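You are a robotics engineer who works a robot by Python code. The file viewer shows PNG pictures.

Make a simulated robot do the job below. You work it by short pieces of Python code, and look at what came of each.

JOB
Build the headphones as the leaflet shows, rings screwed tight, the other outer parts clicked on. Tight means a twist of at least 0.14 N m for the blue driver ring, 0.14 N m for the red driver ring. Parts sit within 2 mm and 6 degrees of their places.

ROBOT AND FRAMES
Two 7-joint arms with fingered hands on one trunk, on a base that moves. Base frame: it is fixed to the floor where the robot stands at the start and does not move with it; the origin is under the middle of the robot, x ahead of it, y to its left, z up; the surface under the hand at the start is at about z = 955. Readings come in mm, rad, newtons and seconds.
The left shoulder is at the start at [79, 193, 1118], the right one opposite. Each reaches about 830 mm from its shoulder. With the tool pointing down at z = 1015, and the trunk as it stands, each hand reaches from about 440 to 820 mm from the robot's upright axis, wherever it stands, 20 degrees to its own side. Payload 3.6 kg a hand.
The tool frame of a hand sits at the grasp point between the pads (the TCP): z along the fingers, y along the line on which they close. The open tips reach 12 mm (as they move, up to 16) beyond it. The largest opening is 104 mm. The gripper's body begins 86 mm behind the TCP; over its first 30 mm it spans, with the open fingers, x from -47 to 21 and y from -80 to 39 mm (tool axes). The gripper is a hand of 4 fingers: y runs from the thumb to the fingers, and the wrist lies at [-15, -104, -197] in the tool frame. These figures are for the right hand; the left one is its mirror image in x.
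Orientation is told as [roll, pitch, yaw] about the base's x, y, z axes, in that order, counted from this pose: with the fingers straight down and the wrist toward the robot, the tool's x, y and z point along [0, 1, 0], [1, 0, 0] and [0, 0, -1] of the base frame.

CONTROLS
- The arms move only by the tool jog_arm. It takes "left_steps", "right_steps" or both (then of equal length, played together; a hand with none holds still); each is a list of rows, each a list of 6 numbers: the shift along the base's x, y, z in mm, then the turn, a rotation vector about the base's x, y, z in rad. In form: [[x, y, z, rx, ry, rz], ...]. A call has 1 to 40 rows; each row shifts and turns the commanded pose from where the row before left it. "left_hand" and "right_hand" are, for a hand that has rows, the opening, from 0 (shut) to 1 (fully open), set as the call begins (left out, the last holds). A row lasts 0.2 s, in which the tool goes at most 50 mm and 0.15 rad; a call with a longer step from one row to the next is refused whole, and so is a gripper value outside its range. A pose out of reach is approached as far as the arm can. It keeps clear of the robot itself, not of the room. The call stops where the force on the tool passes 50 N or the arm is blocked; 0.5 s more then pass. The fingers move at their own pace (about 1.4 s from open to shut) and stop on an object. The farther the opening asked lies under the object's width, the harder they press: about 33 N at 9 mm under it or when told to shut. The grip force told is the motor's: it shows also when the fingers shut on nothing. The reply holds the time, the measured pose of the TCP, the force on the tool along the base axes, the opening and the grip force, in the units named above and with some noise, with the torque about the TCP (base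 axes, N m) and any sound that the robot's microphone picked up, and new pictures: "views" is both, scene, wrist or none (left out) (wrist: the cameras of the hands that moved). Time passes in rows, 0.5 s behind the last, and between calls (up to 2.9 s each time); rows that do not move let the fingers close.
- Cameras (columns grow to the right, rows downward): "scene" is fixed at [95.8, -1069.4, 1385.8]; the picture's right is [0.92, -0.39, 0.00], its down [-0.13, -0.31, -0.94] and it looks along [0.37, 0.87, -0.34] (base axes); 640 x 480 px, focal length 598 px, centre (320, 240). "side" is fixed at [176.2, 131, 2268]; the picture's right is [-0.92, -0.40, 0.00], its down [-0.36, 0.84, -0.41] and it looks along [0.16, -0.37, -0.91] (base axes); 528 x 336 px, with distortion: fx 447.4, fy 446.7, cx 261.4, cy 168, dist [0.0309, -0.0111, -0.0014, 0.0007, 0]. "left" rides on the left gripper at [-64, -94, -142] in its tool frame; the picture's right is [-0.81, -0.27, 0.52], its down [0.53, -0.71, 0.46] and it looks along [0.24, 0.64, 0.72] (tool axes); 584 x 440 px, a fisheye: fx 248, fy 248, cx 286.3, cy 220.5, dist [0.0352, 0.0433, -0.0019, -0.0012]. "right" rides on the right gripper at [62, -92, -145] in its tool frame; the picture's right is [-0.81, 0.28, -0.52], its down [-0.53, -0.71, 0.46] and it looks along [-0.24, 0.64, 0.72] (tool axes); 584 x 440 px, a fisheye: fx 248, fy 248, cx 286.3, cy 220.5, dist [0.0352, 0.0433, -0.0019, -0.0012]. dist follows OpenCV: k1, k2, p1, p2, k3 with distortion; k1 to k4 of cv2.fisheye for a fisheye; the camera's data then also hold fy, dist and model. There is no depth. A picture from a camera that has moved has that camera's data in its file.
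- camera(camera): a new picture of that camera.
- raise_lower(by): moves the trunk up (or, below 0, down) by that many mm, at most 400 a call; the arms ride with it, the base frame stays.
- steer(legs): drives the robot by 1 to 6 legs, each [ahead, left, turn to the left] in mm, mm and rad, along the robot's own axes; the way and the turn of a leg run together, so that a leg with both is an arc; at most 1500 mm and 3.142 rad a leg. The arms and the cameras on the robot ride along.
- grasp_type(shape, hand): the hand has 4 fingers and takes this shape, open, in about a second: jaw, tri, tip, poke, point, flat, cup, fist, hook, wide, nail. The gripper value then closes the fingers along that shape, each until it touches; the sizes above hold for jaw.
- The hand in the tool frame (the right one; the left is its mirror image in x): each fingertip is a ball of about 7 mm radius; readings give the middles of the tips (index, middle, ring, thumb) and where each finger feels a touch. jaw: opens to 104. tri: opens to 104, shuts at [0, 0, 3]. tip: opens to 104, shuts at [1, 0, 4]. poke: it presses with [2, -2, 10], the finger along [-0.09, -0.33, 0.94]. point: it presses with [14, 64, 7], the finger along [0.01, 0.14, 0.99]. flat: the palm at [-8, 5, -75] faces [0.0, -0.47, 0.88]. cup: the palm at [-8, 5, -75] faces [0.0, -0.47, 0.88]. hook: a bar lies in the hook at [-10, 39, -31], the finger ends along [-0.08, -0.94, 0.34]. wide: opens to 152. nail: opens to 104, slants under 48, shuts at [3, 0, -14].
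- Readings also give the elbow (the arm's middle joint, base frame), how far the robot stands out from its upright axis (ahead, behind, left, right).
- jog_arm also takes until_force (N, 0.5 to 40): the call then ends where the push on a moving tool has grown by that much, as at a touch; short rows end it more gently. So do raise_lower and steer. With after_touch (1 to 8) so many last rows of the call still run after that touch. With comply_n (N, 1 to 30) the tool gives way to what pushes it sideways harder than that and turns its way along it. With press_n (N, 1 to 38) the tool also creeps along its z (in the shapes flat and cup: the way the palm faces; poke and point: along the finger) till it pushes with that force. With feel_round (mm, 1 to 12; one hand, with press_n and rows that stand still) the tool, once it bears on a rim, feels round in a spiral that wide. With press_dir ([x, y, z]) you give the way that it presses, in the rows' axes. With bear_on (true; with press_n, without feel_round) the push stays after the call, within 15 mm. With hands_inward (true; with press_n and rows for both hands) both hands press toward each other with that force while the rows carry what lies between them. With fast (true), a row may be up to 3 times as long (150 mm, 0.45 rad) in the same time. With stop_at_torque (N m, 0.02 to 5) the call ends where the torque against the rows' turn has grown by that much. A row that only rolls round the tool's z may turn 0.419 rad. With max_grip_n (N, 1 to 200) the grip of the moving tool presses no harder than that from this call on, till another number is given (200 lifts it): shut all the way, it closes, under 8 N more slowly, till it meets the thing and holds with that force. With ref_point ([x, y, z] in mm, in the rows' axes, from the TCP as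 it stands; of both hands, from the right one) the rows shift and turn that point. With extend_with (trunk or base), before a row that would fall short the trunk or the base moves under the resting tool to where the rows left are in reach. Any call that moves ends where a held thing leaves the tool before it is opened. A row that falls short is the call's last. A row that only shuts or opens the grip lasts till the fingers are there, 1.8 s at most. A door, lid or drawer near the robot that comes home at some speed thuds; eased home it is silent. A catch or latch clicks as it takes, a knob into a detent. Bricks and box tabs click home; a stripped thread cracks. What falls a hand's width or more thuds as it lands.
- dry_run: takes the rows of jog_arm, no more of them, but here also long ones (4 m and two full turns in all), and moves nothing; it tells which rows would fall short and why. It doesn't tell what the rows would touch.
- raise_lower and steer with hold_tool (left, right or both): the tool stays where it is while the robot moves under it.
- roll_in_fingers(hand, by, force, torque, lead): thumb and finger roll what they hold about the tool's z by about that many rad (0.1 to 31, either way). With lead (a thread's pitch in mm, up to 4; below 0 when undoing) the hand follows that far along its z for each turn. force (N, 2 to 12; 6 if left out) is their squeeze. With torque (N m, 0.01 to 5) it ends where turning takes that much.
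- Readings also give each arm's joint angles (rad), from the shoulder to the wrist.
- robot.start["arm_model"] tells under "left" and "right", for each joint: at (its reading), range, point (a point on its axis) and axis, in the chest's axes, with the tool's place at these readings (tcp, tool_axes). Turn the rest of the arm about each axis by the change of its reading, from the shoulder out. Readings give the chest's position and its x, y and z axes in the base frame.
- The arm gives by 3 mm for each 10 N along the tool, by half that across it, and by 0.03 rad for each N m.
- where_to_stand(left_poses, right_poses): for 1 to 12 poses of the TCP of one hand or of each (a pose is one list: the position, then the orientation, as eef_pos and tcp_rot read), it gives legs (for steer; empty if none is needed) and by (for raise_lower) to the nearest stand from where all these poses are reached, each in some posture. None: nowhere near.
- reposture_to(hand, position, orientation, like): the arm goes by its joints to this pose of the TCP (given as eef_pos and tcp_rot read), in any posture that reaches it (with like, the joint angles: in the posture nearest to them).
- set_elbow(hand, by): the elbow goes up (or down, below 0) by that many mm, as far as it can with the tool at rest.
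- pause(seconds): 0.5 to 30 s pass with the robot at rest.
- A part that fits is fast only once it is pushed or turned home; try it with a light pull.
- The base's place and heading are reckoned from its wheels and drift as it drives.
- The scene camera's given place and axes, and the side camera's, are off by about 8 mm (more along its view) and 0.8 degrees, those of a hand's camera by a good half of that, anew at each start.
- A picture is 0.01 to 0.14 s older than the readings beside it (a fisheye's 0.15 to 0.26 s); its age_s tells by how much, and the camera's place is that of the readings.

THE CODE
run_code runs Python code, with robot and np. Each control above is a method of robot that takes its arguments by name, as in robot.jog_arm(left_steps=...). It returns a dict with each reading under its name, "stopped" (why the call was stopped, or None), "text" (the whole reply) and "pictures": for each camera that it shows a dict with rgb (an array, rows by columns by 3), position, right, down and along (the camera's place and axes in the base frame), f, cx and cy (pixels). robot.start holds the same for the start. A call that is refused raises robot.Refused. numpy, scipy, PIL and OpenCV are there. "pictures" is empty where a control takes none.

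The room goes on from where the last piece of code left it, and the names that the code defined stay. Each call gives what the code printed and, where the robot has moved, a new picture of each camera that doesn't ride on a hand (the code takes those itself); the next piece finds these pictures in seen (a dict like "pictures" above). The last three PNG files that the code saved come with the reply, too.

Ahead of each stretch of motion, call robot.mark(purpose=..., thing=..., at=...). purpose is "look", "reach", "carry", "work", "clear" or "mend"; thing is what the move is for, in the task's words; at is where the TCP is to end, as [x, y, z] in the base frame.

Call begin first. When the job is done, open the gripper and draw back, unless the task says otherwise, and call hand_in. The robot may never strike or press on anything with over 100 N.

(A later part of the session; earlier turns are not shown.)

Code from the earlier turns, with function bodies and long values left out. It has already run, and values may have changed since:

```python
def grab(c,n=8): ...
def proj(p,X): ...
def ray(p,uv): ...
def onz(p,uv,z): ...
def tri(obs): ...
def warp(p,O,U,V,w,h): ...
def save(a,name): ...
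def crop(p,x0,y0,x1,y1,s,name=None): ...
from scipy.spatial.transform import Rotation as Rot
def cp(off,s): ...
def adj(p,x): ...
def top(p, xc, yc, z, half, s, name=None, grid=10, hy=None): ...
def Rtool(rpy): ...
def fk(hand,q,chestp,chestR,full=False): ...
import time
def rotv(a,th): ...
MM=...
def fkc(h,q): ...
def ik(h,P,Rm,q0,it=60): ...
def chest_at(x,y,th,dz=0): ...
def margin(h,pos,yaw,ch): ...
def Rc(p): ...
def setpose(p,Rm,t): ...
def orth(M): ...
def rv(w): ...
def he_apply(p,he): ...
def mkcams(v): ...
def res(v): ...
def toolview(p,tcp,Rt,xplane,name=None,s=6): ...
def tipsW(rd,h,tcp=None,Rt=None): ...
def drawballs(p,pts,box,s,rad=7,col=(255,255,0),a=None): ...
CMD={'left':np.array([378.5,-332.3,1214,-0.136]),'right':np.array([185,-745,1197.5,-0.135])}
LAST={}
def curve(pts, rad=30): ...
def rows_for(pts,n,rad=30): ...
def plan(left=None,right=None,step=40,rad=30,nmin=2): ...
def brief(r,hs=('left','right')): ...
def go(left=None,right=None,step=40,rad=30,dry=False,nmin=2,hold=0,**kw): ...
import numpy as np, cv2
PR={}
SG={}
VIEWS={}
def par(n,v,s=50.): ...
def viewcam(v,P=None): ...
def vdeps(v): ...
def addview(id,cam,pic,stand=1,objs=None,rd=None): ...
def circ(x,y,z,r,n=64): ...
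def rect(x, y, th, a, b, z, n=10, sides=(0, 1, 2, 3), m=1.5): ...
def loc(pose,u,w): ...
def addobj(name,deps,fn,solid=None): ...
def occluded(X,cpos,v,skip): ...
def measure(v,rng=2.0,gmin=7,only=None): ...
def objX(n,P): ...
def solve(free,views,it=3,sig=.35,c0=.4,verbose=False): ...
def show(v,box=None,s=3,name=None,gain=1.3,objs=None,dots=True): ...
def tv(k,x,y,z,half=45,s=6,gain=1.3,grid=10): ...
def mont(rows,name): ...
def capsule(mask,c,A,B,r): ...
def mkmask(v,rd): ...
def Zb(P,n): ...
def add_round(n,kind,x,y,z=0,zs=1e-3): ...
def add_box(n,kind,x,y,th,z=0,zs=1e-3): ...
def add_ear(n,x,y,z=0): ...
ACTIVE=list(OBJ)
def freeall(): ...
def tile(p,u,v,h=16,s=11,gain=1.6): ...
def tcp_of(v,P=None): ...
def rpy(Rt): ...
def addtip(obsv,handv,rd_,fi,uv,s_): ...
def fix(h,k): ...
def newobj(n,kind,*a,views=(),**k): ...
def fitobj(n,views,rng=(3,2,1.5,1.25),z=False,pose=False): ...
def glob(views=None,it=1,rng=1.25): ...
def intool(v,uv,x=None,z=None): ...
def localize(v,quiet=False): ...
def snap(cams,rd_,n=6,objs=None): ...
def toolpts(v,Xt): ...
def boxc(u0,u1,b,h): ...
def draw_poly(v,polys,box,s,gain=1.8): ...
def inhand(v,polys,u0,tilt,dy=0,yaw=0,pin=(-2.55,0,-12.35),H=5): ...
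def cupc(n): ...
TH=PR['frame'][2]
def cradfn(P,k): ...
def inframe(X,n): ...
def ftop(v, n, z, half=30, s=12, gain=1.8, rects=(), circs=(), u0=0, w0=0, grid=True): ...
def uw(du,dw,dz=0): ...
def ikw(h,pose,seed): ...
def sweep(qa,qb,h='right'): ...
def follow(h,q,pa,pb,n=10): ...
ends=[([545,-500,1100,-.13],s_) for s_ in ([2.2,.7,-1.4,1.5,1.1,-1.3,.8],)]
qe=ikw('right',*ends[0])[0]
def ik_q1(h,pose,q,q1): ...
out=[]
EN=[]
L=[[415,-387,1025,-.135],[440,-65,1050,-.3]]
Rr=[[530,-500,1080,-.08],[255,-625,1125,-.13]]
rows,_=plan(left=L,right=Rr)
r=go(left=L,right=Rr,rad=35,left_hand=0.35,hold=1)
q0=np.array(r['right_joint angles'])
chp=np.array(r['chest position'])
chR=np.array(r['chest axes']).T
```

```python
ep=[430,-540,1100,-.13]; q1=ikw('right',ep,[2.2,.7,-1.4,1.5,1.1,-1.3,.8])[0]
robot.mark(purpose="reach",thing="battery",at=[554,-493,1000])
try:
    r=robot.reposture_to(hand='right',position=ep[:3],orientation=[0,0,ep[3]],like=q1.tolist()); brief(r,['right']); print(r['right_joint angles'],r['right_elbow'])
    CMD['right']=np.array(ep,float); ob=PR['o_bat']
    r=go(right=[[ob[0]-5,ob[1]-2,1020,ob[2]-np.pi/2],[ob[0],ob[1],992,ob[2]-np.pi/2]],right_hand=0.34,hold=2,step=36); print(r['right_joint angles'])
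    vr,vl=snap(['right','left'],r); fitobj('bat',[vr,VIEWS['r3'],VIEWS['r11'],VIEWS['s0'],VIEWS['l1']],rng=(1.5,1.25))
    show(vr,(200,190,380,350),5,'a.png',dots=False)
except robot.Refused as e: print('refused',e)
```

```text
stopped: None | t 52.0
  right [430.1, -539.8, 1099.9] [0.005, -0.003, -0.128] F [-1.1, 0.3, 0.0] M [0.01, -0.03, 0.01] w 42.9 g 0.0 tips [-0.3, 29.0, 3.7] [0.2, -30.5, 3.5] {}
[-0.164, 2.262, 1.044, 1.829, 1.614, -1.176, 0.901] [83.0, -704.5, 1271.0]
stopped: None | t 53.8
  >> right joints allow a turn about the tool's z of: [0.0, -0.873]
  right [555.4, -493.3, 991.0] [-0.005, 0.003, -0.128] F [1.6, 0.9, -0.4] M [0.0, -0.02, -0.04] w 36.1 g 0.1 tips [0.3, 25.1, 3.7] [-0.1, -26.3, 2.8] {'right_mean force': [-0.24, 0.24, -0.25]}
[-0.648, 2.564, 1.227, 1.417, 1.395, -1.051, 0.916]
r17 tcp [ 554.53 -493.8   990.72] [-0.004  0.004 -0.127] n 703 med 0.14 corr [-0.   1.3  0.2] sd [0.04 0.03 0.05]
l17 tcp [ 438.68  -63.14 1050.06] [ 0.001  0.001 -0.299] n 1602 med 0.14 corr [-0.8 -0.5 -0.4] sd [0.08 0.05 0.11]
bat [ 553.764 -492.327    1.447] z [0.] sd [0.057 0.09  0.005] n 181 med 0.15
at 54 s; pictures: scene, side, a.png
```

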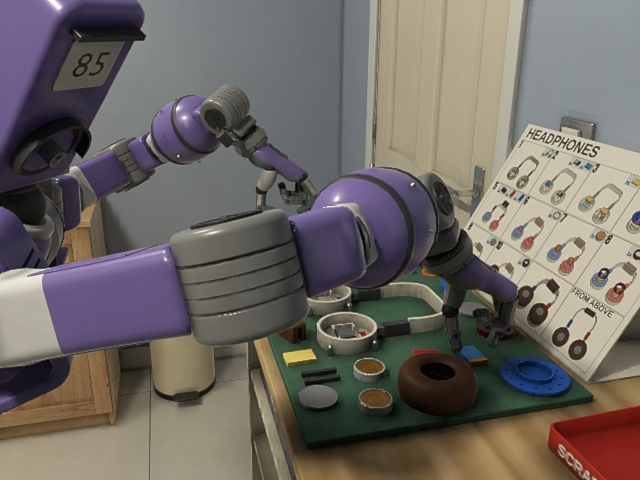

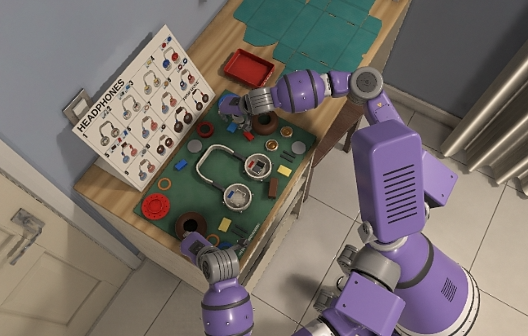

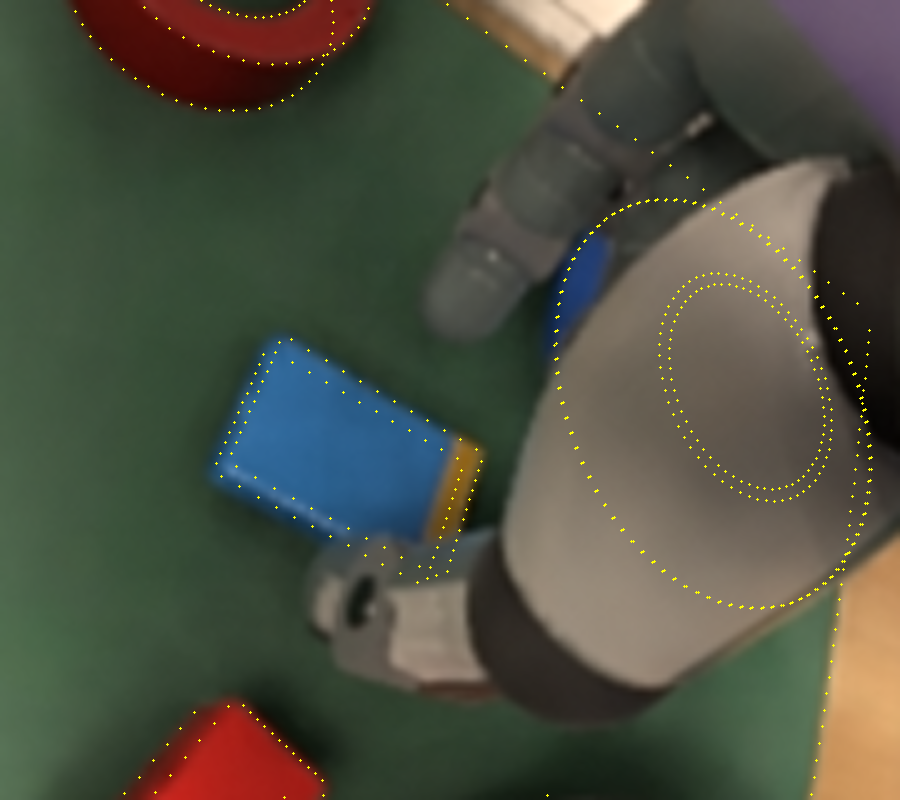

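```python
fix('right',vr['id']); fix('left',vl['id']); cB=cupc('B')
def rel(h,p,frm=None):
    c=CMD[h] if frm is None else np.array(frm); d=np.array(p)-c; return [float(d[0]),float(d[1]),float(d[2]),0,0,float(d[3])]
for p in ([*cB,1000,TH],[*cB,1080,TH],[*cupc('R'),1000,TH],[*cupc('R'),1100,TH],[430,-330,1100,TH]):
    print(np.round(p),robot.dry_run(right_steps=[rel('right',p)])['text'].split('\n')[0])
print(robot.where_to_stand(right_poses=[[*cB,1000,0,0,TH]])['text'])
```

```text
[ 431. -268. 1000.   -0.] right hand would fall short: row 1 (row 1: joint 2 at its end (1 is at the shoulder); short by 193.0 mm and 0.0 rad; another posture of the arm reaches the last pose; with extend_with the robot looks for a place from which the rows are in reach)
[ 431. -268. 1080.   -0.] right hand would fall short: row 1 (row 1: joint 2 at its end (1 is at the shoulder); short by 221.0 mm and 0.0 rad; another posture of the arm reaches the last pose; with extend_with the robot looks for a place from which the rows are in reach)
[ 415. -388. 1000.   -0.] every row is in reach
[ 415. -388. 1100.   -0.] every row is in reach
[ 430. -330. 1100.   -0.] right hand would fall short: row 1 (row 1: joint 2 at its end (1 is at the shoulder); short by 146.0 mm and 0.0 rad; another posture of the arm reaches the last pose; with extend_with the robot looks for a place from which the rows are in reach)
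legs: []
by: 0.0
at 54 s; pictures: scene, side
```

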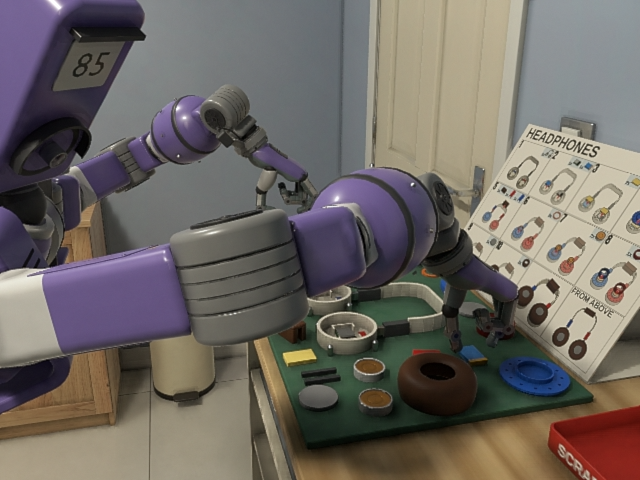

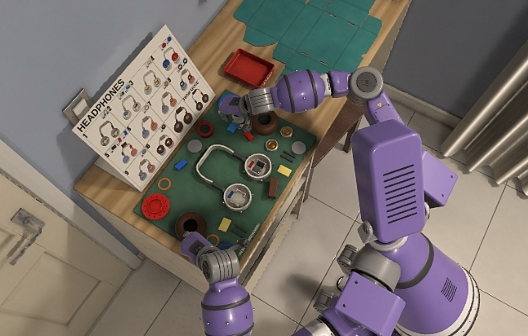

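```python
t=time.time(); ok=[]
c=CMD['right']
def tryloop(A,B=None):
    w=[c,[c[0]-5,c[1],1045,c[3]],A]+([B] if B is not None else [])+[[*cB,1045,TH]]
    L=curve(w,30)[1][-1]; rows=rows_for(w,40,30)
    try: tx=robot.dry_run(right_steps=rows)['text'].split('\n')[0]
    except robot.Refused as e: tx='refused '+str(e)
    return round(L),tx
for x in (270,200,130):
    for y in (-540,-640,-740):
        for z,yw in ((1045,-.13),(1045,.7),(960,-.13)):
            if z<1000 and x>210: continue
            L,tx=tryloop([x,y,z,yw]); print(x,y,z,yw,L,tx[:150].replace('right hand would fall short: ',''))
    if time.time()-t>100: break
print(time.time()-t)
```

```text
270 -540 1045 -0.13 623 row 31, 32, 33, 34, 35, 36, 37, 38, 39, 40 (row 31: joint 2 at its end (1 is at the shoulder); short by 8.0 mm and 0.0 ra
270 -540 1045 0.7 800 row 33, 34, 35, 36, 37, 38, 39, 40 (row 33: joint 2 at its end (1 is at the shoulder); short by 15.0 mm and 0.035 rad; an
270 -640 1045 -0.13 742 row 32, 33, 34, 35, 36, 37, 38, 39, 40 (row 32: joint 2 at its end (1 is at the shoulder); short by 4.0 mm and 0.0 rad; a
270 -640 1045 0.7 897 row 34, 35, 36, 37, 38, 39, 40 (row 34: joint 2 at its end (1 is at the shoulder); short by 16.0 mm and 0.035 rad; anothe
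270 -740 1045 -0.13 890 row 33, 34, 35, 36, 37, 38, 39, 40 (row 33: joint 2 at its end (1 is at the shoulder); short by 5.0 mm and 0.0 rad; anoth
270 -740 1045 0.7 1023 row 34, 35, 36, 37, 38, 39, 40 (row 34: joint 2 at its end (1 is at the shoulder); short by 7.0 mm and 0.017 rad; another
200 -540 1045 -0.13 731 row 19, 20, 21, 31, 32, 33, 34, 35, 36, 37, 38, 39, 40 (row 19: joint 4 at its end (1 is at the shoulder); short by 5.0 m
200 -540 1045 0.7 886 row 33, 34, 35, 36, 37, 38, 39, 40 (row 33: joint 2 at its end (1 is at the shoulder); short by 10.0 mm and 0.017 rad; an
200 -540 960 -0.13 748 row 18, 19, 20, 21, 30, 31, 32, 33, 34, 35, 36, 37, 38, 39, 40 (row 18: joint 4 at its end (1 is at the shoulder); short 
200 -640 1045 -0.13 837 row 33, 34, 35, 36, 37, 38, 39, 40 (row 33: joint 2 at its end (1 is at the shoulder); short by 14.0 mm and 0.0 rad; anot
200 -640 1045 0.7 976 row 34, 35, 36, 37, 38, 39, 40 (row 34: joint 2 at its end (1 is at the shoulder); short by 14.0 mm and 0.017 rad; anothe
200 -640 960 -0.13 851 row 19, 20 (row 19: joint 4 at its end (1 is at the shoulder); short by 10.0 mm and 0.0 rad; another posture of the arm r
200 -740 1045 -0.13 971 row 34, 35, 36, 37, 38, 39, 40 (row 34: joint 2 at its end (1 is at the shoulder); short by 17.0 mm and 0.0 rad; another 
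200 -740 1045 0.7 1094 row 35, 36, 37, 38, 39, 40 (row 35: joint 2 at its end (1 is at the shoulder); short by 22.0 mm and 0.017 rad; another po
200 -740 960 -0.13 984 row 34, 35, 36, 37, 38, 39, 40 (row 34: joint 2 at its end (1 is at the shoulder); short by 16.0 mm and 0.0 rad; another 
130 -540 1045 -0.13 848 row 17, 18, 19, 20, 21, 30, 31, 32, 33, 34, 35, 36, 37, 38, 39, 40 (row 17: joint 4 at its end (1 is at the shoulder); sh
130 -540 1045 0.7 985 row 20, 21, 22 (row 20: joint 4 at its end (1 is at the shoulder); short by 19.0 mm and 0.035 rad; another posture of the
130 -540 960 -0.13 863 row 16, 17, 18, 19, 20, 21, 29, 30, 31, 32, 33, 34, 35, 36, 37, 38, 39, 40 (row 16: joint 4 at its end (1 is at the shoul
130 -640 1045 -0.13 942 row 19, 20, 21, 23 (row 19: joint 4 at its end (1 is at the shoulder); short by 28.0 mm and 0.0 rad; another posture of t
130 -640 1045 0.7 1067 row 34, 35, 36, 37, 38, 39, 40 (row 34: joint 2 at its end (1 is at the shoulder); short by 9.0 mm and 0.017 rad; another
130 -640 960 -0.13 955 row 17, 18, 19, 20, 30, 31, 32, 33, 34, 35, 36, 37, 38, 39, 40 (row 17: joint 4 at its end (1 is at the shoulder); short 
130 -740 1045 -0.13 1064 row 34, 35, 36, 37, 38, 39, 40 (row 34: joint 2 at its end (1 is at the shoulder); short by 12.0 mm and 0.0 rad; another 
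130 -740 1045 0.7 1177 row 35, 36, 37, 38, 39, 40 (row 35: joint 2 at its end (1 is at the shoulder); short by 18.0 mm and 0.017 rad; another po
130 -740 960 -0.13 1076 row 22, 23, 24, 25, 26, 27, 28, 29, 30, 31, 33 (row 22: joint 4 at its end (1 is at the shoulder); short by 12.0 mm and 0
10.211183071136475
at 54 s; pictures: scene, side
```

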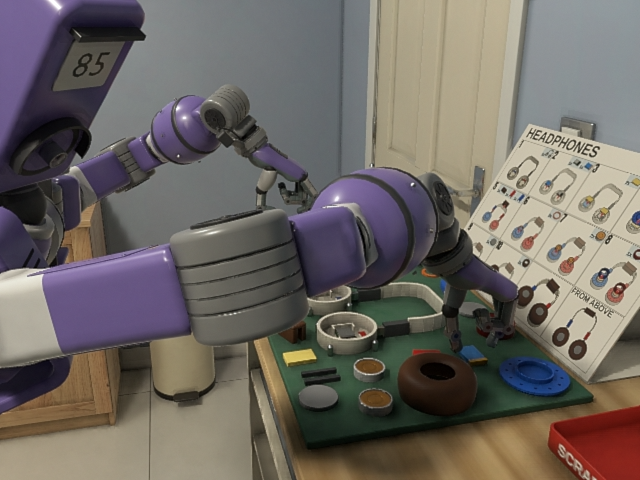

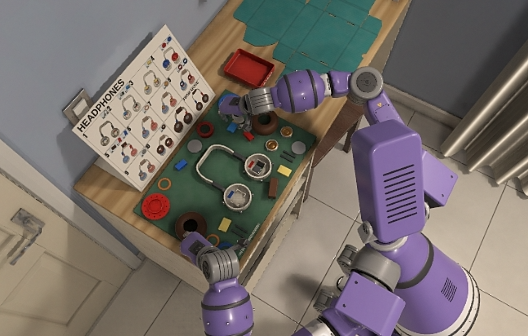

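```python
ob=PR['o_bat']; robot.mark(purpose="reach",thing="battery",at=[ob[0],ob[1],979])
r=go(right=[[ob[0]+.8,ob[1]-.1,981,ob[2]-np.pi/2]],step=8)
r=robot.jog_arm(right_steps=[[0]*6]*6,press_n=3); brief(r,['right'])
r=robot.jog_arm(right_steps=[[0]*6]*4,right_hand=0,max_grip_n=4,press_n=3); brief(r,['right'])
robot.mark(purpose="carry",thing="battery",at=[*cB,985])
r=robot.jog_arm(right_steps=[[0,0,4,0,0,0],[0,0,6,0,0,0]]+[[0]*6]*3); brief(r,['right'])
CMD['right'][2]=988.5; ACTIVE.remove('bat')
vr,vs=snap(['right','scene'],r)
save(np.hstack([np.clip(crop(vr['pic'],230,220,340,330,6)*1.8,0,255),np.clip(crop(vs['pic'],440,315,506,381,10)*1.6,0,255)]),'a.png')
```

```text
stopped: None | t 54.6
  >> right joints allow a turn about the tool's z of: [0.0, -0.873]
  right [554.1, -490.4, 981.9] [-0.005, 0.003, -0.126] F [-0.9, 0.0, -0.5] M [0.01, 0.01, -0.02] w 36.1 g 0.0 tips [0.3, 25.1, 3.7] [-0.1, -26.3, 2.8] {}
stopped: None | t 56.3
  >> right joints allow a turn about the tool's z of: [0.0, -0.873]
  right [554.0, -491.3, 978.8] [-0.001, -0.004, -0.126] F [-0.6, -0.3, 4.8] M [-0.03, -0.13, -0.01] w 32.3 g 0.0 tips [0.1, 24.0, 4.1] [-0.4, -25.1, 3.0] {'right_mean force': [-0.2, -0.25, 2.28], 'right_touch': [[1.9, 26.9, 13.1], None, None, None]}
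stopped: None | t 57.8
  >> right joints allow a turn about the tool's z of: [0.0, -0.873]
  right [555.8, -491.1, 980.1] [-0.002, -0.002, -0.127] F [1.1, 0.0, 3.9] M [-0.03, -0.04, -0.06] w 17.8 g 4.7 tips [-0.4, 16.6, 4.9] [-0.4, -19.5, 3.1] {'right_mean force': [1.22, -0.17, 3.0], 'right_touch': [[1.4, 14.0, 7.4], None, None, [0.4, -13.8, 6.3]]}
stopped: None | t 59.0
  >> right joints allow a turn about the tool's z of: [0.0, -0.873]
  right [554.6, -491.1, 988.8] [-0.003, 0.002, -0.127] F [0.0, -0.7, 0.2] M [0.01, -0.02, 0.0] w 12.8 g 4.3 tips [0.9, 12.1, 3.9] [-1.2, -16.5, 2.6] {'right_mean force': [0.01, -0.11, -0.35], 'right_touch': [[1.9, 6.9, 5.8], None, None, [-6.0, -17.5, 11.4]]}
r18 tcp [ 553.85 -491.46  986.55] [-0.004  0.001 -0.126] n 679 med 0.15 corr [ 0.2  1.5 -0.7] sd [0.04 0.04 0.05]
at 59 s; pictures: scene, side, a.png
```

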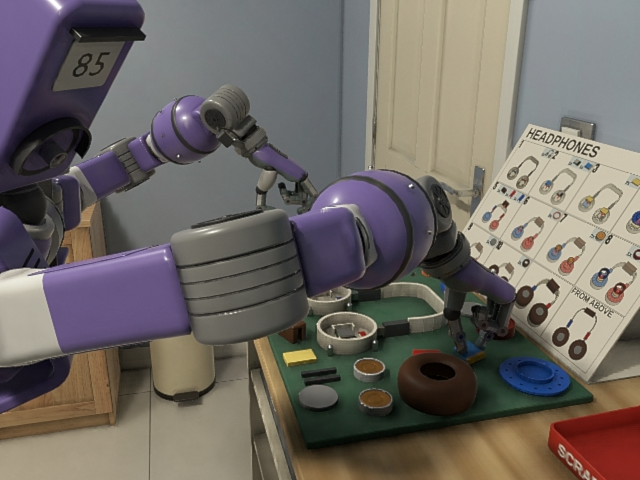

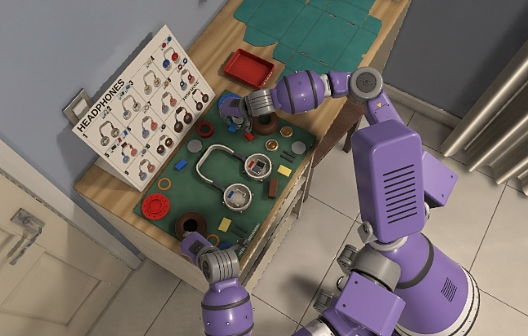

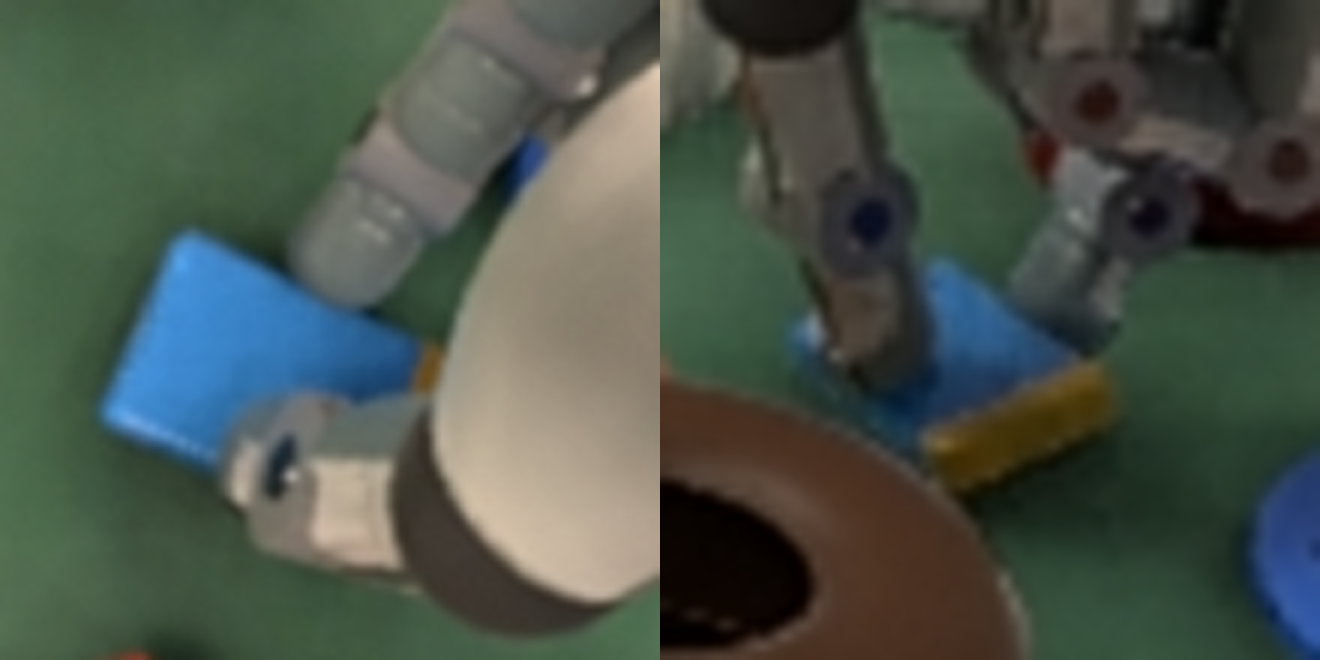

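```python
fix('right',vr['id']); c=CMD['right'].copy()
w=[[c[0]+23,c[1]+5,c[2]-1,c[3]]]
rows,_=plan(right=w,step=12); print(robot.dry_run(**rows)['text'].split('\n')[0], robot.dry_run(right_steps=[[26,5,-28,0,0,0]])['text'].split('\n')[0])
robot.mark(purpose="mend",thing="battery",at=[c[0]+23,c[1]+5,984])
r=go(right=w,step=12)
r=robot.jog_arm(right_steps=[[0,0,-1,0,0,0]]*3,until_force=1.5); brief(r,['right'])
r=robot.jog_arm(right_steps=[[0]*6,[0,0,8,0,0,0],[0,0,14,0,0,0],[0,0,12,0,0,0],[0,0,6,0,0,0]],right_hand=0.36)
r=robot.grasp_type(shape='nail',hand='right'); brief(r,['right'])
CMD['right'][:3]=r['right_eef_pos']
vr,=snap(['right'],r)
tv_=tv(vr['id'],575,-487,PR['zm'][0]+6,45,7); save(tv_,'a.png')
```

```text
right hand would fall short: row 2, 3 (row 2: joint 2 at its end (1 is at the shoulder); short by 8.0 mm and 0.0 rad; another posture of the arm reaches the last pose; with extend_with the robot looks for a place from which the rows are in reach) right hand would fall short: row 1 (row 1: joint 2 at its end (1 is at the shoulder); short by 22.0 mm and 0.0 rad; another posture of the arm reaches the last pose; with extend_with the robot looks for a place from which the rows are in reach)
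stopped: None | t 59.8
  >> right hand out of reach, approached as far as the arm can: row 2 (row 2: joint 2 at its end (1 is at the shoulder); short by 8.0 mm and 0.0 rad)
  >> right joints allow a turn about the tool's z of: [0.0, -0.698]
  right [564.6, -487.7, 986.9] [-0.001, -0.002, -0.121] F [0.1, 0.5, 0.4] M [0.0, -0.01, -0.04] w 12.2 g 4.1 tips [0.9, 12.1, 3.9] [-1.2, -16.5, 2.6] {'right_touch': [[0.6, 6.7, 5.0], None, None, [-6.4, -17.7, 10.5]]}
stopped: None | t 60.8
  >> right joints allow a turn about the tool's z of: [0.0, -0.698]
  right [562.2, -489.3, 985.8] [-0.001, -0.004, -0.121] F [0.8, -1.6, -0.4] M [0.01, 0.0, -0.01] w 13.6 g 4.2 tips [0.9, 12.1, 3.9] [-0.5, -16.2, 3.0] {'right_touch': [[0.3, 7.0, 5.0], None, None, [-5.0, -18.2, 11.2]]}
stopped: None | t 63.6
  right [562.8, -491.2, 1000.5] [-0.002, 0.0, -0.131] F [-0.5, -0.2, -0.2] M [-0.02, 0.01, 0.04] w 97.0 g 0.2 tips [0.2, 55.8, 2.4] [0.1, -59.0, 1.9] {}
r19 tcp [ 562.91 -491.29  998.72] [-0.003 -0.003 -0.128] n 626 med 0.13 corr [ 0.1  0.9 -0.4] sd [0.05 0.04 0.06]
at 64 s; pictures: scene, side, a.png
```

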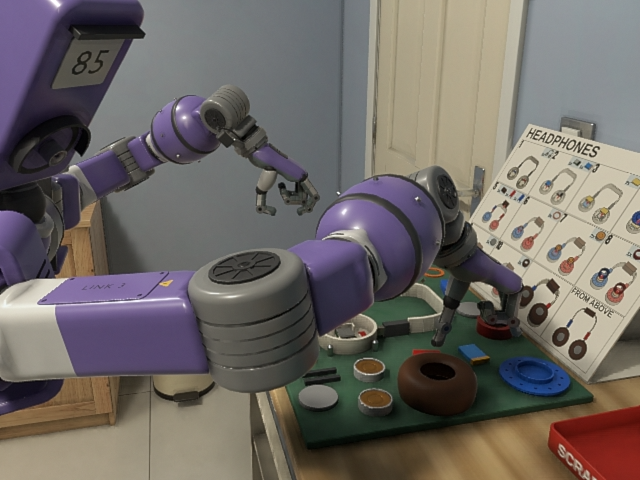

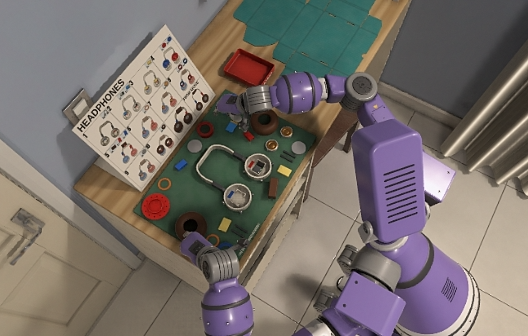

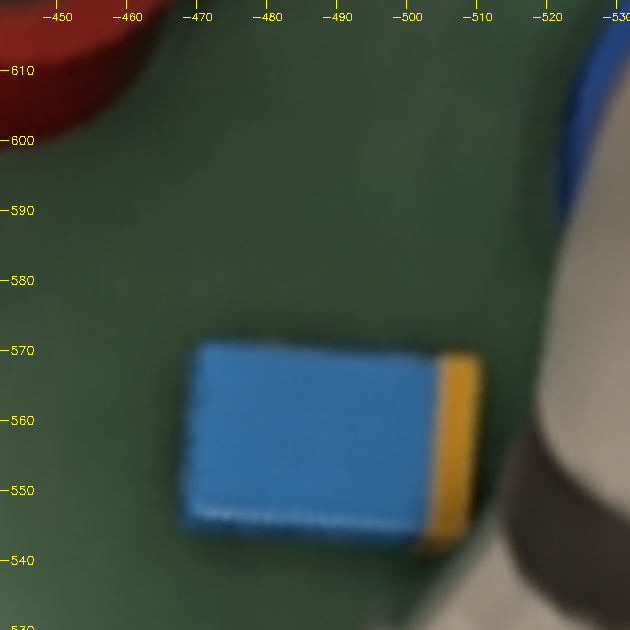

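```python
newobj('bat2','bat',558.3,-490,1.51,views=[vr]); ACTIVE.append('bat2'); fitobj('bat2',[vr],rng=(2,1.25))
fix('right',vr['id']); chp=np.array(r['chest position']); chR=np.array(r['chest axes']).T; q0=np.array(r['right_joint angles']); print(q0,chp)
for yw in (0,.6,1.0,1.2,1.36,1.5):
    print(yw,ikw('right',[556,-490,960,yw],[2.0,.9,-1.4,1.2,1.1,-1.3,0]))
for A in ([255,-625,1060,-.13],[230,-660,1060,-.13],[230,-660,1060,.4],[270,-660,1050,.5]):
    qa=follow('right',q0,CMD['right'],A); print(A,qa.round(2))
    for ep in ([330,-380,1120,-.13],[400,-340,1130,-.13],[400,-350,1130,.3],[480,-400,1130,-.13]):
        q1=ikw('right',ep,[2.2,.7,-1.4,1.5,1.1,-1.3,.8])[0]; print('    ',ep,q1.round(2),np.round(sweep(qa,q1)[:3]))
```

```text
bat2 [ 558.413 -490.111    1.502] z [0.] sd [0.075 0.097 0.006] n 48 med 0.15
[-0.834  2.56   1.539  1.368  1.234 -1.218  0.846] [ -27.7 -267.5 1125.6]
0 (array([ 2.09 ,  0.625, -1.379,  1.425,  1.117, -1.225,  0.694]), np.float64(2.593490588761735e-13), np.float64(0.7817093865994185), array([ 208.476, -655.335, 1111.346]))
0.6 (array([ 2.04 ,  0.615, -1.266,  1.211,  1.524, -1.148, -0.181]), np.float64(4.2768671703316835e-13), np.float64(0.8595908469306424), array([ 209.624, -653.388, 1100.842]))
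1.0 (array([ 2.082,  0.508, -1.29 ,  0.908,  1.826, -1.281, -0.785]), np.float64(5.665212157605059e-13), np.float64(0.7258924638210236), array([ 229.181, -625.887, 1110.995]))
1.2 (array([ 2.118,  0.404, -1.318,  0.671,  1.939, -1.411, -1.089]), np.float64(3.7777307112567056e-13), np.float64(0.5957009039179031), array([ 245.021, -597.062, 1120.24 ]))
1.36 (array([ 2.159,  0.205, -1.27 ,  0.253,  1.922, -1.591, -1.417]), np.float64(2.174969098698568e-07), np.float64(0.21842106243777265), array([ 265.751, -539.004, 1134.37 ]))
1.5 (array([ 2.139,  0.276, -1.274,  0.417,  1.949, -1.639, -1.444]), np.float64(18.670701544805283), np.float64(0.36801725670540897), array([ 259.775, -560.306, 1127.847]))
[255, -625, 1060, -0.13] [-0.56  1.54  1.71  2.35  1.54 -1.53  0.74]
     [330, -380, 1120, -0.13] [ 2.64  0.65 -1.38  2.14  1.54 -1.71  1.47] [ 39.  23. 343.]
     [400, -340, 1130, -0.13] [ 2.61  0.46 -1.44  1.84  1.45 -1.66  1.36] [ 67.  39. 459.]
     [400, -350, 1130, 0.3] [ 2.47  0.57 -1.28  1.85  1.49 -1.52  0.88] [ 63.  32. 428.]
     [480, -400, 1130, -0.13] [ 2.52  0.49 -1.43  1.57  1.35 -1.58  1.05] [ 95.  58. 505.]
[230, -660, 1060, -0.13] [-0.54  1.41  1.73  2.32  1.59 -1.54  0.58]
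     [330, -380, 1120, -0.13] [ 2.64  0.65 -1.38  2.14  1.54 -1.71  1.47] [ 48.  28. 362.]
     [400, -340, 1130, -0.13] [ 2.61  0.46 -1.44  1.84  1.45 -1.66  1.36] [ 73.  46. 470.]
     [400, -350, 1130, 0.3] [ 2.47  0.57 -1.28  1.85  1.49 -1.52  0.88] [ 69.  38. 436.]
     [480, -400, 1130, -0.13] [ 2.52  0.49 -1.43  1.57  1.35 -1.58  1.05] [ 97.  64. 508.]
[230, -660, 1060, 0.4] [-0.63  1.4   1.75  2.14  1.89 -1.43 -0.07]
     [330, -380, 1120, -0.13] [ 2.64  0.65 -1.38  2.14  1.54 -1.71  1.47] [ 49.  33. 369.]
     [400, -340, 1130, -0.13] [ 2.61  0.46 -1.44  1.84  1.45 -1.66  1.36] [ 75.  53. 481.]
     [400, -350, 1130, 0.3] [ 2.47  0.57 -1.28  1.85  1.49 -1.52  0.88] [ 73.  45. 448.]
     [480, -400, 1130, -0.13] [ 2.52  0.49 -1.43  1.57  1.35 -1.58  1.05] [103.  74. 526.]
[270, -660, 1050, 0.5] [-0.7   1.51  1.73  2.02  1.89 -1.36 -0.19]
     [330, -380, 1120, -0.13] [ 2.64  0.65 -1.38  2.14  1.54 -1.71  1.47] [ 44.  31. 380.]
     [400, -340, 1130, -0.13] [ 2.61  0.46 -1.44  1.84  1.45 -1.66  1.36] [ 72.  54. 501.]
     [400, -350, 1130, 0.3] [ 2.47  0.57 -1.28  1.85  1.49 -1.52  0.88] [ 67.  45. 468.]
     [480, -400, 1130, -0.13] [ 2.52  0.49 -1.43  1.57  1.35 -1.58  1.05] [103.  79. 551.]
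at 64 s; pictures: none, as the robot has not moved
```

```python
def gate(left=None,right=None,step=40,rad=30,nmin=2):
    rows,_=plan(left,right,step,rad,nmin); tx=robot.dry_run(**rows)['text'].split('\n')[0]
    if 'every row' not in tx: print('DRY:',tx)
    return 'every row' in tx
c=CMD['right']; A=[272,-625,1075,-.13]; w=[[c[0]-45,c[1]-12,1050,-.13],A]
print(follow('right',q0,c,A).round(2))
robot.mark(purpose="mend",thing="battery",at=A[:3])
if gate(right=w):
    r=go(right=w,right_hand=0.44,hold=1); q0=np.array(r['right_joint angles']); print(q0,r['right_fingertips'])
    chp=np.array(r['chest position']); chR=np.array(r['chest axes']).T
    like=q0.copy(); like[0]+=np.pi; like[1]=np.pi-like[1]; like[2]-=np.pi; print(like,fk('right',like,chp,chR)[0])
    for q1_ in (2.0,2.3,2.6):
        q,e=ik_q1('right',A,like,q1_); print(q.round(2),e,np.round(sweep(q0,q)[:3]))
```

```text
[-0.54  1.61  1.71  2.27  1.55 -1.55  0.74]
stopped: None | t 66.9
  >> right joints allow a turn about the tool's z of: [2.443, -3.491]
  right [270.1, -624.8, 1077.0] [0.001, -0.001, -0.13] F [0.6, 0.0, -1.5] M [0.03, 0.0, 0.0] w 45.9 g 0.1 tips [1.1, 30.0, -14.0] [0.7, -30.2, -15.5] {}
[-0.422  1.618  1.609  2.269  1.56  -1.553  0.738] [[1.1, 30.0, -14.0], [-9.6, -3.7, -46.7], [-24.8, -7.2, -54.8], [0.7, -30.2, -15.5]]
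[ 2.72   1.524 -1.533  2.269  1.56  -1.553  0.738] [ 272.255 -624.154 1077.703]
[ 2.    1.51 -0.8   2.27  1.54 -1.59  0.74] 6.949507097678928e-16 [16.  2. 35.]
[ 2.3   1.52 -1.11  2.27  1.55 -1.57  0.74] 3.709815721654991e-16 [15.  3. 32.]
[ 2.6   1.53 -1.42  2.27  1.55 -1.56  0.74] 3.2920840395586935e-16 [14.  3. 31.]
at 67 s; pictures: scene, side
```

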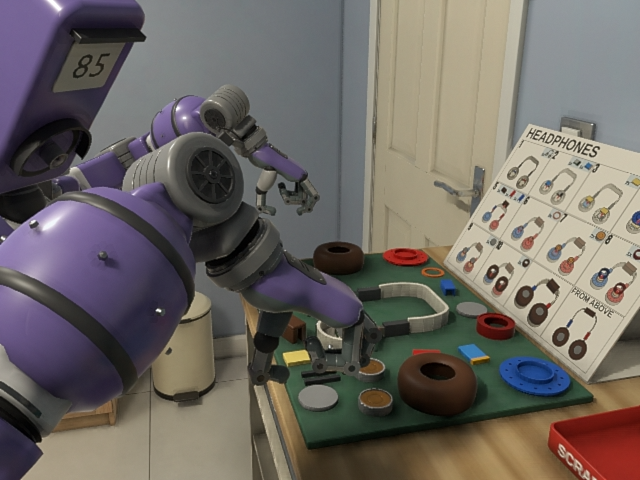

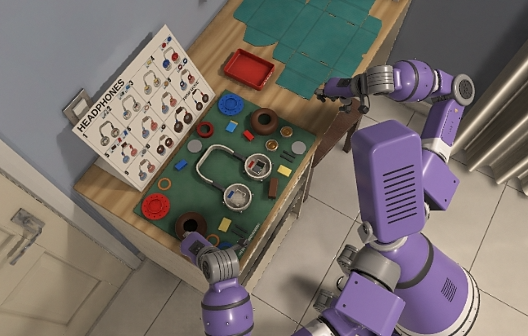

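```python
vr,vs=snap(['right','scene'],r); t_,Rt=tcp_of(vr); toolview(viewcam(vs),t_,Rt,0,'a.png',5)
ep=[295,-615,1085,-.13]; q,e=ik_q1('right',ep,like,2.25); print(q.round(2),e,np.round(sweep(q0,q)[:3]))
r=robot.reposture_to(hand='right',position=ep[:3],orientation=[0,0,ep[3]],like=[float(x) for x in q]); brief(r,['right']); print(r['right_joint angles'],r['right_elbow'])
CMD['right']=np.array(ep,float)
```

```text
r20 tcp [ 275.23 -624.63 1075.96] [ 0.001 -0.005 -0.129] n 1611 med 0.18 corr [ 4.   1.5 -0.7] sd [0.12 0.11 0.18]
[ 2.25  1.41 -1.05  2.21  1.51 -1.62  0.77] 3.9365816333844752e-16 [22.  7. 70.]
stopped: None | t 71.9
  right [294.5, -615.8, 1085.4] [-0.001, 0.001, -0.13] F [-0.3, 0.7, -0.2] M [0.02, 0.01, -0.01] w 45.9 g 0.2 tips [1.1, 30.0, -14.0] [0.7, -30.2, -15.5] {}
[2.15, 1.396, -0.944, 2.206, 1.501, -1.641, 0.77] [-3.0, -768.9, 1134.0]
at 72 s; pictures: scene, side, a.png
```

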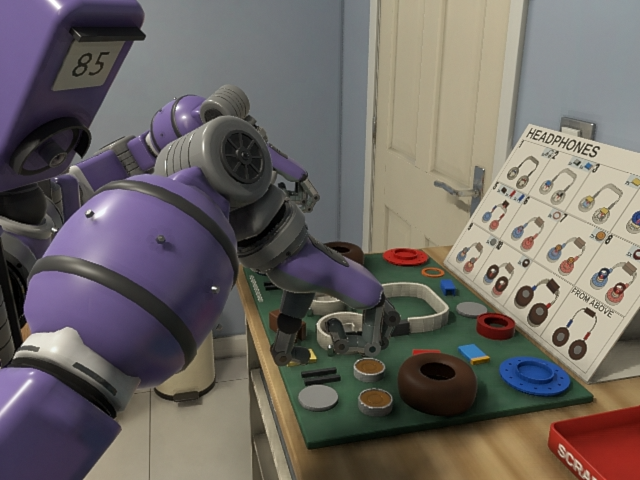

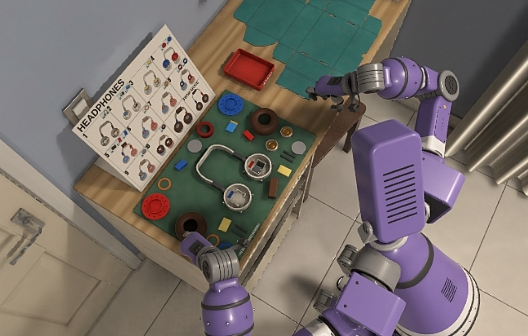

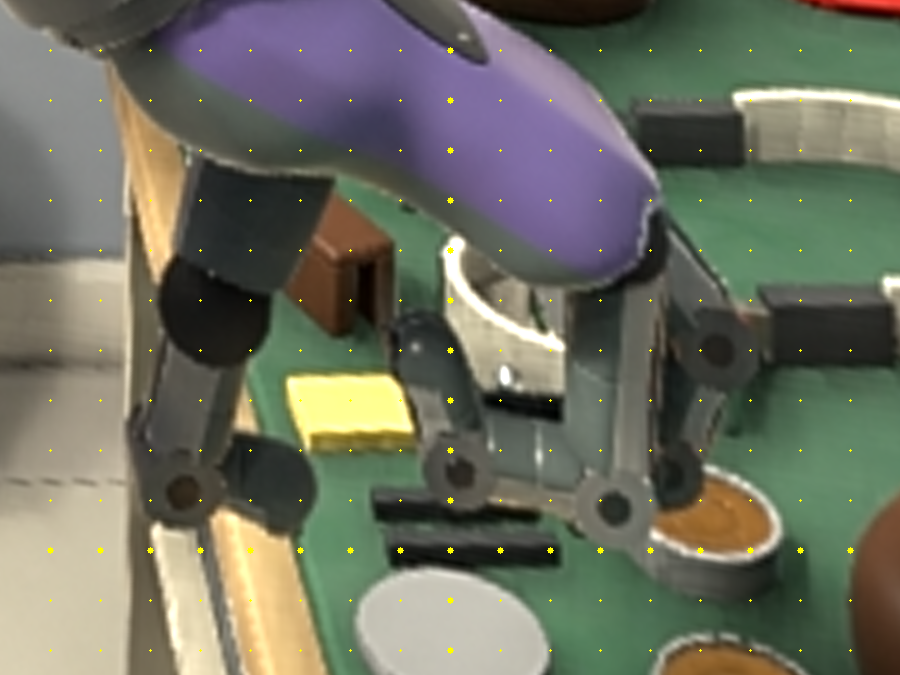

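```python
def p6(p): p=np.array(p,float); return np.r_[p,np.zeros(6-len(p))]
def Rof(p): return Rtool([p[4],p[5],p[3]])
def curve(pts,rad=30):
    pts=[p6(p) for p in pts]; W=np.array([1,1,1,300.,300,300]); out=[pts[0]]
    for i in range(1,len(pts)-1):
        a,b,c=pts[i-1],pts[i],pts[i+1]; la_=np.linalg.norm((b-a)*W); lc=np.linalg.norm((c-b)*W)
        ra_=min(rad,la_*.5); rc_=min(rad,lc*.5)
        p0=b+(a-b)*ra_/max(la_,1e-6); p2=b+(c-b)*rc_/max(lc,1e-6)
        for t in np.linspace(0,1,12): out.append((1-t)**2*p0+2*t*(1-t)*b+t*t*p2)
    out.append(pts[-1]); out=np.array(out)
    s=np.r_[0,np.cumsum(np.linalg.norm(np.diff(out,axis=0)*W,axis=1))+1e-9*np.arange(1,len(out))]
    return out,s
def rows_for(pts,n,rad=30):
    out,s=curve(pts,rad); t=np.linspace(0,1,n+1); u=0.35*t+0.65*(3*t*t-2*t**3)
    Q=np.stack([np.interp(u*s[-1],s,out[:,k]) for k in range(6)],1)
    return [[float(x) for x in np.r_[Q[i+1,:3]-Q[i,:3],Rot.from_matrix(Rof(Q[i+1])@Rof(Q[i]).T).as_rotvec()]] for i in range(n)]
def plan(left=None,right=None,step=40,rad=30,nmin=2):
    paths={h:[p6(CMD[h])]+[p6(p) for p in w] for h,w in (('left',left),('right',right)) if w is not None}
    L=max(curve(p,rad)[1][-1] for p in paths.values()); n=max(nmin,int(np.ceil(L*1.33/step)))
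    return {h+'_steps':rows_for(p,n,rad) for h,p in paths.items()},{h:p[-1] for h,p in paths.items()}
def go(left=None,right=None,step=40,rad=30,nmin=2,hold=2,check=True,**kw):
    if check and not gate(left,right,step,rad,nmin): raise RuntimeError('dry run falls short')
    rows,ends=plan(left,right,step,rad,nmin)
    for k in rows: rows[k]+=[[0]*6]*hold
    r=robot.jog_arm(**rows,**kw); LAST['r']=r
    for h in ends:
        CMD[h]=ends[h].copy()
        if r['stopped'] or 'out of reach' in r['text']:
            a=r[h+'_tcp_rot']; CMD[h]=np.r_[r[h+'_eef_pos'],a[2],ends[h][4:]]
    brief(r,tuple(ends)); return r
def fix(h,k):
    t_,Rt=tcp_of(VIEWS[k] if isinstance(k,str) else k); a=rpy(Rt); old=p6(CMD[h]); CMD[h]=np.r_[t_,a[2],old[4:]]; return CMD[h]
def brief(r,hs=('left','right')):
    known=('clock','left_','right_','trunk','robot x','stands','chest','left joints','right joints')
    print('t',r.get('clock'),' | '.join(l for l in r['text'].split('\n') if not l.startswith(known)))
    for h in hs:
        print(' ',h,r[h+'_eef_pos'],r[h+'_tcp_rot'],'F',r.get(h+'_mean force',r[h+'_wrist_force']),'M',r[h+'_moment'],'w',r[h+'_width'],'g',r[h+'_gripper_force'],'tips',r[h+'_fingertips'][0],r[h+'_fingertips'][3],'touch',r.get(h+'_touch'))
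for h in CMD: CMD[h]=p6(CMD[h])
ob=PR['o_bat2']; g=p6([0,0,0,1.36,-.07]); off=Rof(g)@[1.5,0,-7.4]
g[:3]=np.r_[ob[0]-2,ob[1]+.8,PR['zm'][0]]-off; print(g)
hi=g+[0,0,22,0,0,0]; mid=g+[-25,-10,85,-.1,0,0]
gate(right=[mid,hi,g,g+[0,0,60,0,0,0],p6([*cB,1010,1.3,-.07]),p6([*cB,980,1.3,-.07])],step=45)
robot.mark(purpose="reach",thing="battery",at=g[:3].tolist())
r=go(right=[mid,hi],step=36); print(r['right_joint angles'])
vr,=snap(['right'],r); fitobj('bat2',[vr,VIEWS['r19']],rng=(1.5,1.25)); print(PR['o_bafB'])
show(vr,(200,190,380,370),5,'a.png',dots=False,gain=1.8);
```

```text
[ 558.382 -489.732  960.011    1.36    -0.07     0.   ]
t 76.6 
  right [558.1, -488.9, 982.9] [-0.068, -0.003, 1.361] F [0.28, 0.02, -0.71] M [-0.03, 0.02, 0.02] w 45.9 g 0.0 tips [1.1, 30.0, -14.0] [0.7, -30.2, -15.5] touch None
[2.115, 0.318, -1.044, 0.552, 1.719, -1.576, -1.267]
r21 tcp [ 557.97 -489.29  981.35] [-0.069 -0.006  1.361] n 1621 med 0.27 corr [ 0.7 -0.3  0.2] sd [0.04 0.04 0.04]
bat2 [ 558.401 -490.137    1.503] z [0.] sd [0.061 0.078 0.005] n 82 med 0.2
[ 594.972 -565.12 ]
at 77 s; pictures: scene, side, a.png
```

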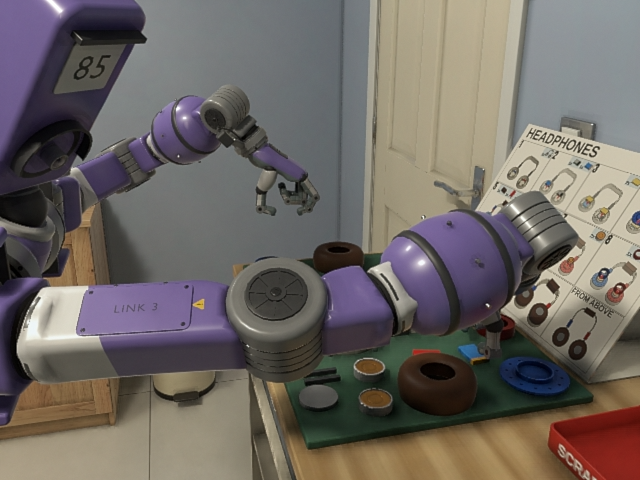

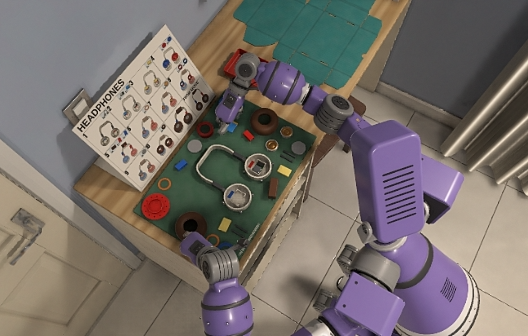

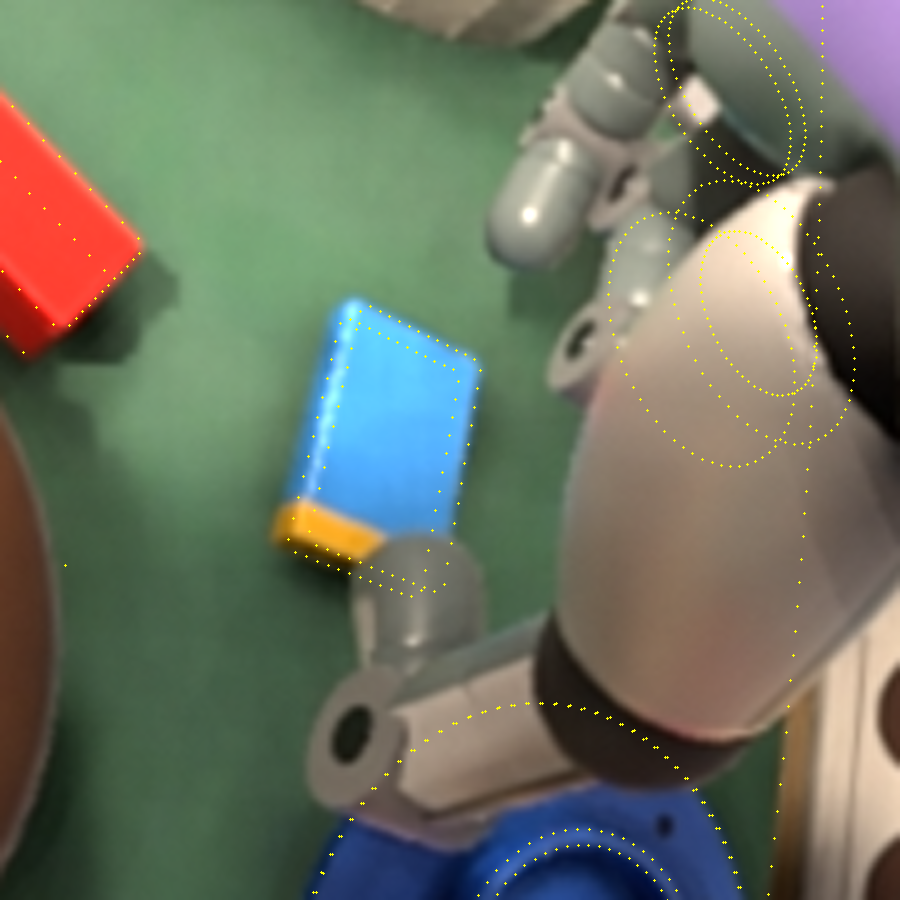

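```python
addtip('r21','r21',r,0,(306.5,233.8),.6)
for k in ['r20']: SG['n_'+k][:3]=3
for k in ['l13','l14','l15']: VIEWS.pop(k); PR.pop('n_'+k)
t=time.time(); glob([VIEWS[k] for k in ['r17','l17','r18','r19','r21','l16']],it=2); print(time.time()-t)
localize(vr); print({k:PR[k].round(2).tolist() for k in ['o_bat2','o_bafB','S_bat','S_baf','S_clip','S_drv','d_idx','d_th']})
print('thumb',intool(vr,(283.6,309.6),z=-15.5),'idx',intool(vr,(306.5,233.8),z=-14),'IP',intool(vr,(269.8,336.6),x=9.5))
ob=PR['o_bat2']; g=p6([0,0,0,1.36,-.07]); g[:3]=np.r_[ob[0]-2,ob[1]+.8,PR['zm'][0]]-Rof(g)@[1.5,0,-7.4]
for pt in ([-8.5,-58,-17],[-8.5,-50,-10]): X=g[:3]+Rof(g)@pt; print(X, np.linalg.norm(X[:2]-PR['o_bafB']))
```

```text
n 29854 median |r| 0.145
n 29890 median |r| 0.145
he_left [-8.367 -3.787 -8.937  0.002  0.01   0.001] [0.39 0.4  0.47 0.   0.   0.  ]
he_right [-0.091 -5.557  2.369  0.     0.001 -0.006] [0.44 0.38 0.52 0.   0.   0.  ]
zm [967.319] [0.52]
frame [ 423.183 -327.71    -0.135] [0.31 0.27 0.  ]
S_cup [60.09  42.201 37.861 23.142] [0.07 0.05 0.04 0.05]
10.69451355934143
r21 tcp [ 558.12 -488.86  981.61] [-0.068 -0.004  1.362] n 1658 med 0.24 corr [0.9 0.2 0.5] sd [0.03 0.03 0.04]
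{'o_bat2': [557.8, -490.13, 1.5], 'o_bafB': [594.57, -565.22], 'S_bat': [19.61, 11.56, 6.01], 'S_baf': [42.22, 7.21, 6.68, 20.96, 13.34, 23.33], 'S_clip': [18.48, 8.94, 12.71], 'S_drv': [20.1, 10.74], 'd_idx': [0.57, -0.38, -0.13], 'd_th': [-0.16, -0.48, 0.76]}
thumb [  1.2 -32.  -15.5] idx [  1.   31.1 -14. ] IP [  9.5 -54.1 -26.8]
[ 552.758 -547.993  977.594] 45.217918050402844
[ 554.91  -540.273  970.612] 46.84982201751406
at 77 s; pictures: none, as the robot has not moved
```

```python
def nailpick(h,g,thing,dest,force=5,lift=14,pre=None):
    robot.mark(purpose="reach",thing=thing,at=[float(x) for x in g[:3]])
    r=go(**{h:(pre or [])+[g+[0,0,2.5,0,0,0]]},step=12,hold=0,until_force=4)
    r=robot.jog_arm(**{h+'_steps':[[0]*6]*4},press_n=3); brief(r,[h])
    tc=r.get(h+'_touch')
    if tc is None or tc[1] or tc[2] or abs(r[h+'_eef_pos'][2]-g[2])>3.2: print('CHECK contact'); return r,False
    r=robot.jog_arm(**{h+'_steps':[[0]*6]*3,h+'_hand':0},max_grip_n=force,press_n=3); brief(r,[h])
    robot.mark(purpose="carry",thing=thing,at=[float(x) for x in dest])
    r=robot.jog_arm(**{h+'_steps':[[0,0,lift*.43,0,0,0],[0,0,lift*.57,0,0,0],[0]*6,[0]*6]}); brief(r,[h])
    CMD[h]=g+[0,0,lift-1,0,0,0]; return r,True
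fix('right',vr)
r,ok=nailpick('right',g,'battery',[*cupc('B'),981])
if ok: ACTIVE.remove('bat2')
vr,vs=snap(['right','scene'],r)
save(np.hstack([np.clip(crop(vr['pic'],230,210,350,330,5)*1.6,0,255),np.clip(crop(vs['pic'],445,325,505,385,10)*1.6,0,255)]),'a.png')
```

```text
t 77.8 
  right [558.5, -489.0, 962.3] [-0.068, -0.001, 1.359] F [-0.6, -0.6, -0.1] M [-0.04, -0.02, 0.01] w 45.9 g 0.0 tips [1.1, 30.0, -14.0] [0.7, -30.2, -15.5] touch None
t 78.9 
  right [557.8, -489.6, 961.2] [-0.068, -0.005, 1.359] F [0.41, -0.22, 1.37] M [0.06, 0.01, 0.0] w 45.9 g 0.0 tips [1.1, 30.0, -14.0] [0.7, -30.2, -15.5] touch [[5.0, 26.9, -6.6], None, None, [-3.0, -24.3, -5.7]]
t 80.6 
  right [557.7, -489.3, 961.0] [-0.068, -0.005, 1.359] F [0.39, 1.01, 2.88] M [0.06, 0.02, 0.02] w 36.5 g 4.3 tips [1.6, 24.3, -14.5] [0.6, -26.2, -15.2] touch [[1.7, 21.3, -10.0], None, None, [3.2, -19.8, -13.3]]
t 81.5 
  right [557.9, -490.6, 972.6] [-0.068, -0.001, 1.359] F [-0.19, -0.03, -0.3] M [-0.01, -0.04, 0.0] w 36.6 g 5.2 tips [1.6, 24.3, -14.5] [0.6, -26.2, -15.2] touch [[0.9, 20.4, -13.2], None, None, [2.8, -19.4, -12.9]]
r22 tcp [ 558.49 -491.11  971.06] [-0.069 -0.003  1.359] n 1538 med 0.23 corr [ 0.   2.4 -1.9] sd [0.03 0.04 0.03]
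at 82 s; pictures: scene, side, a.png
```

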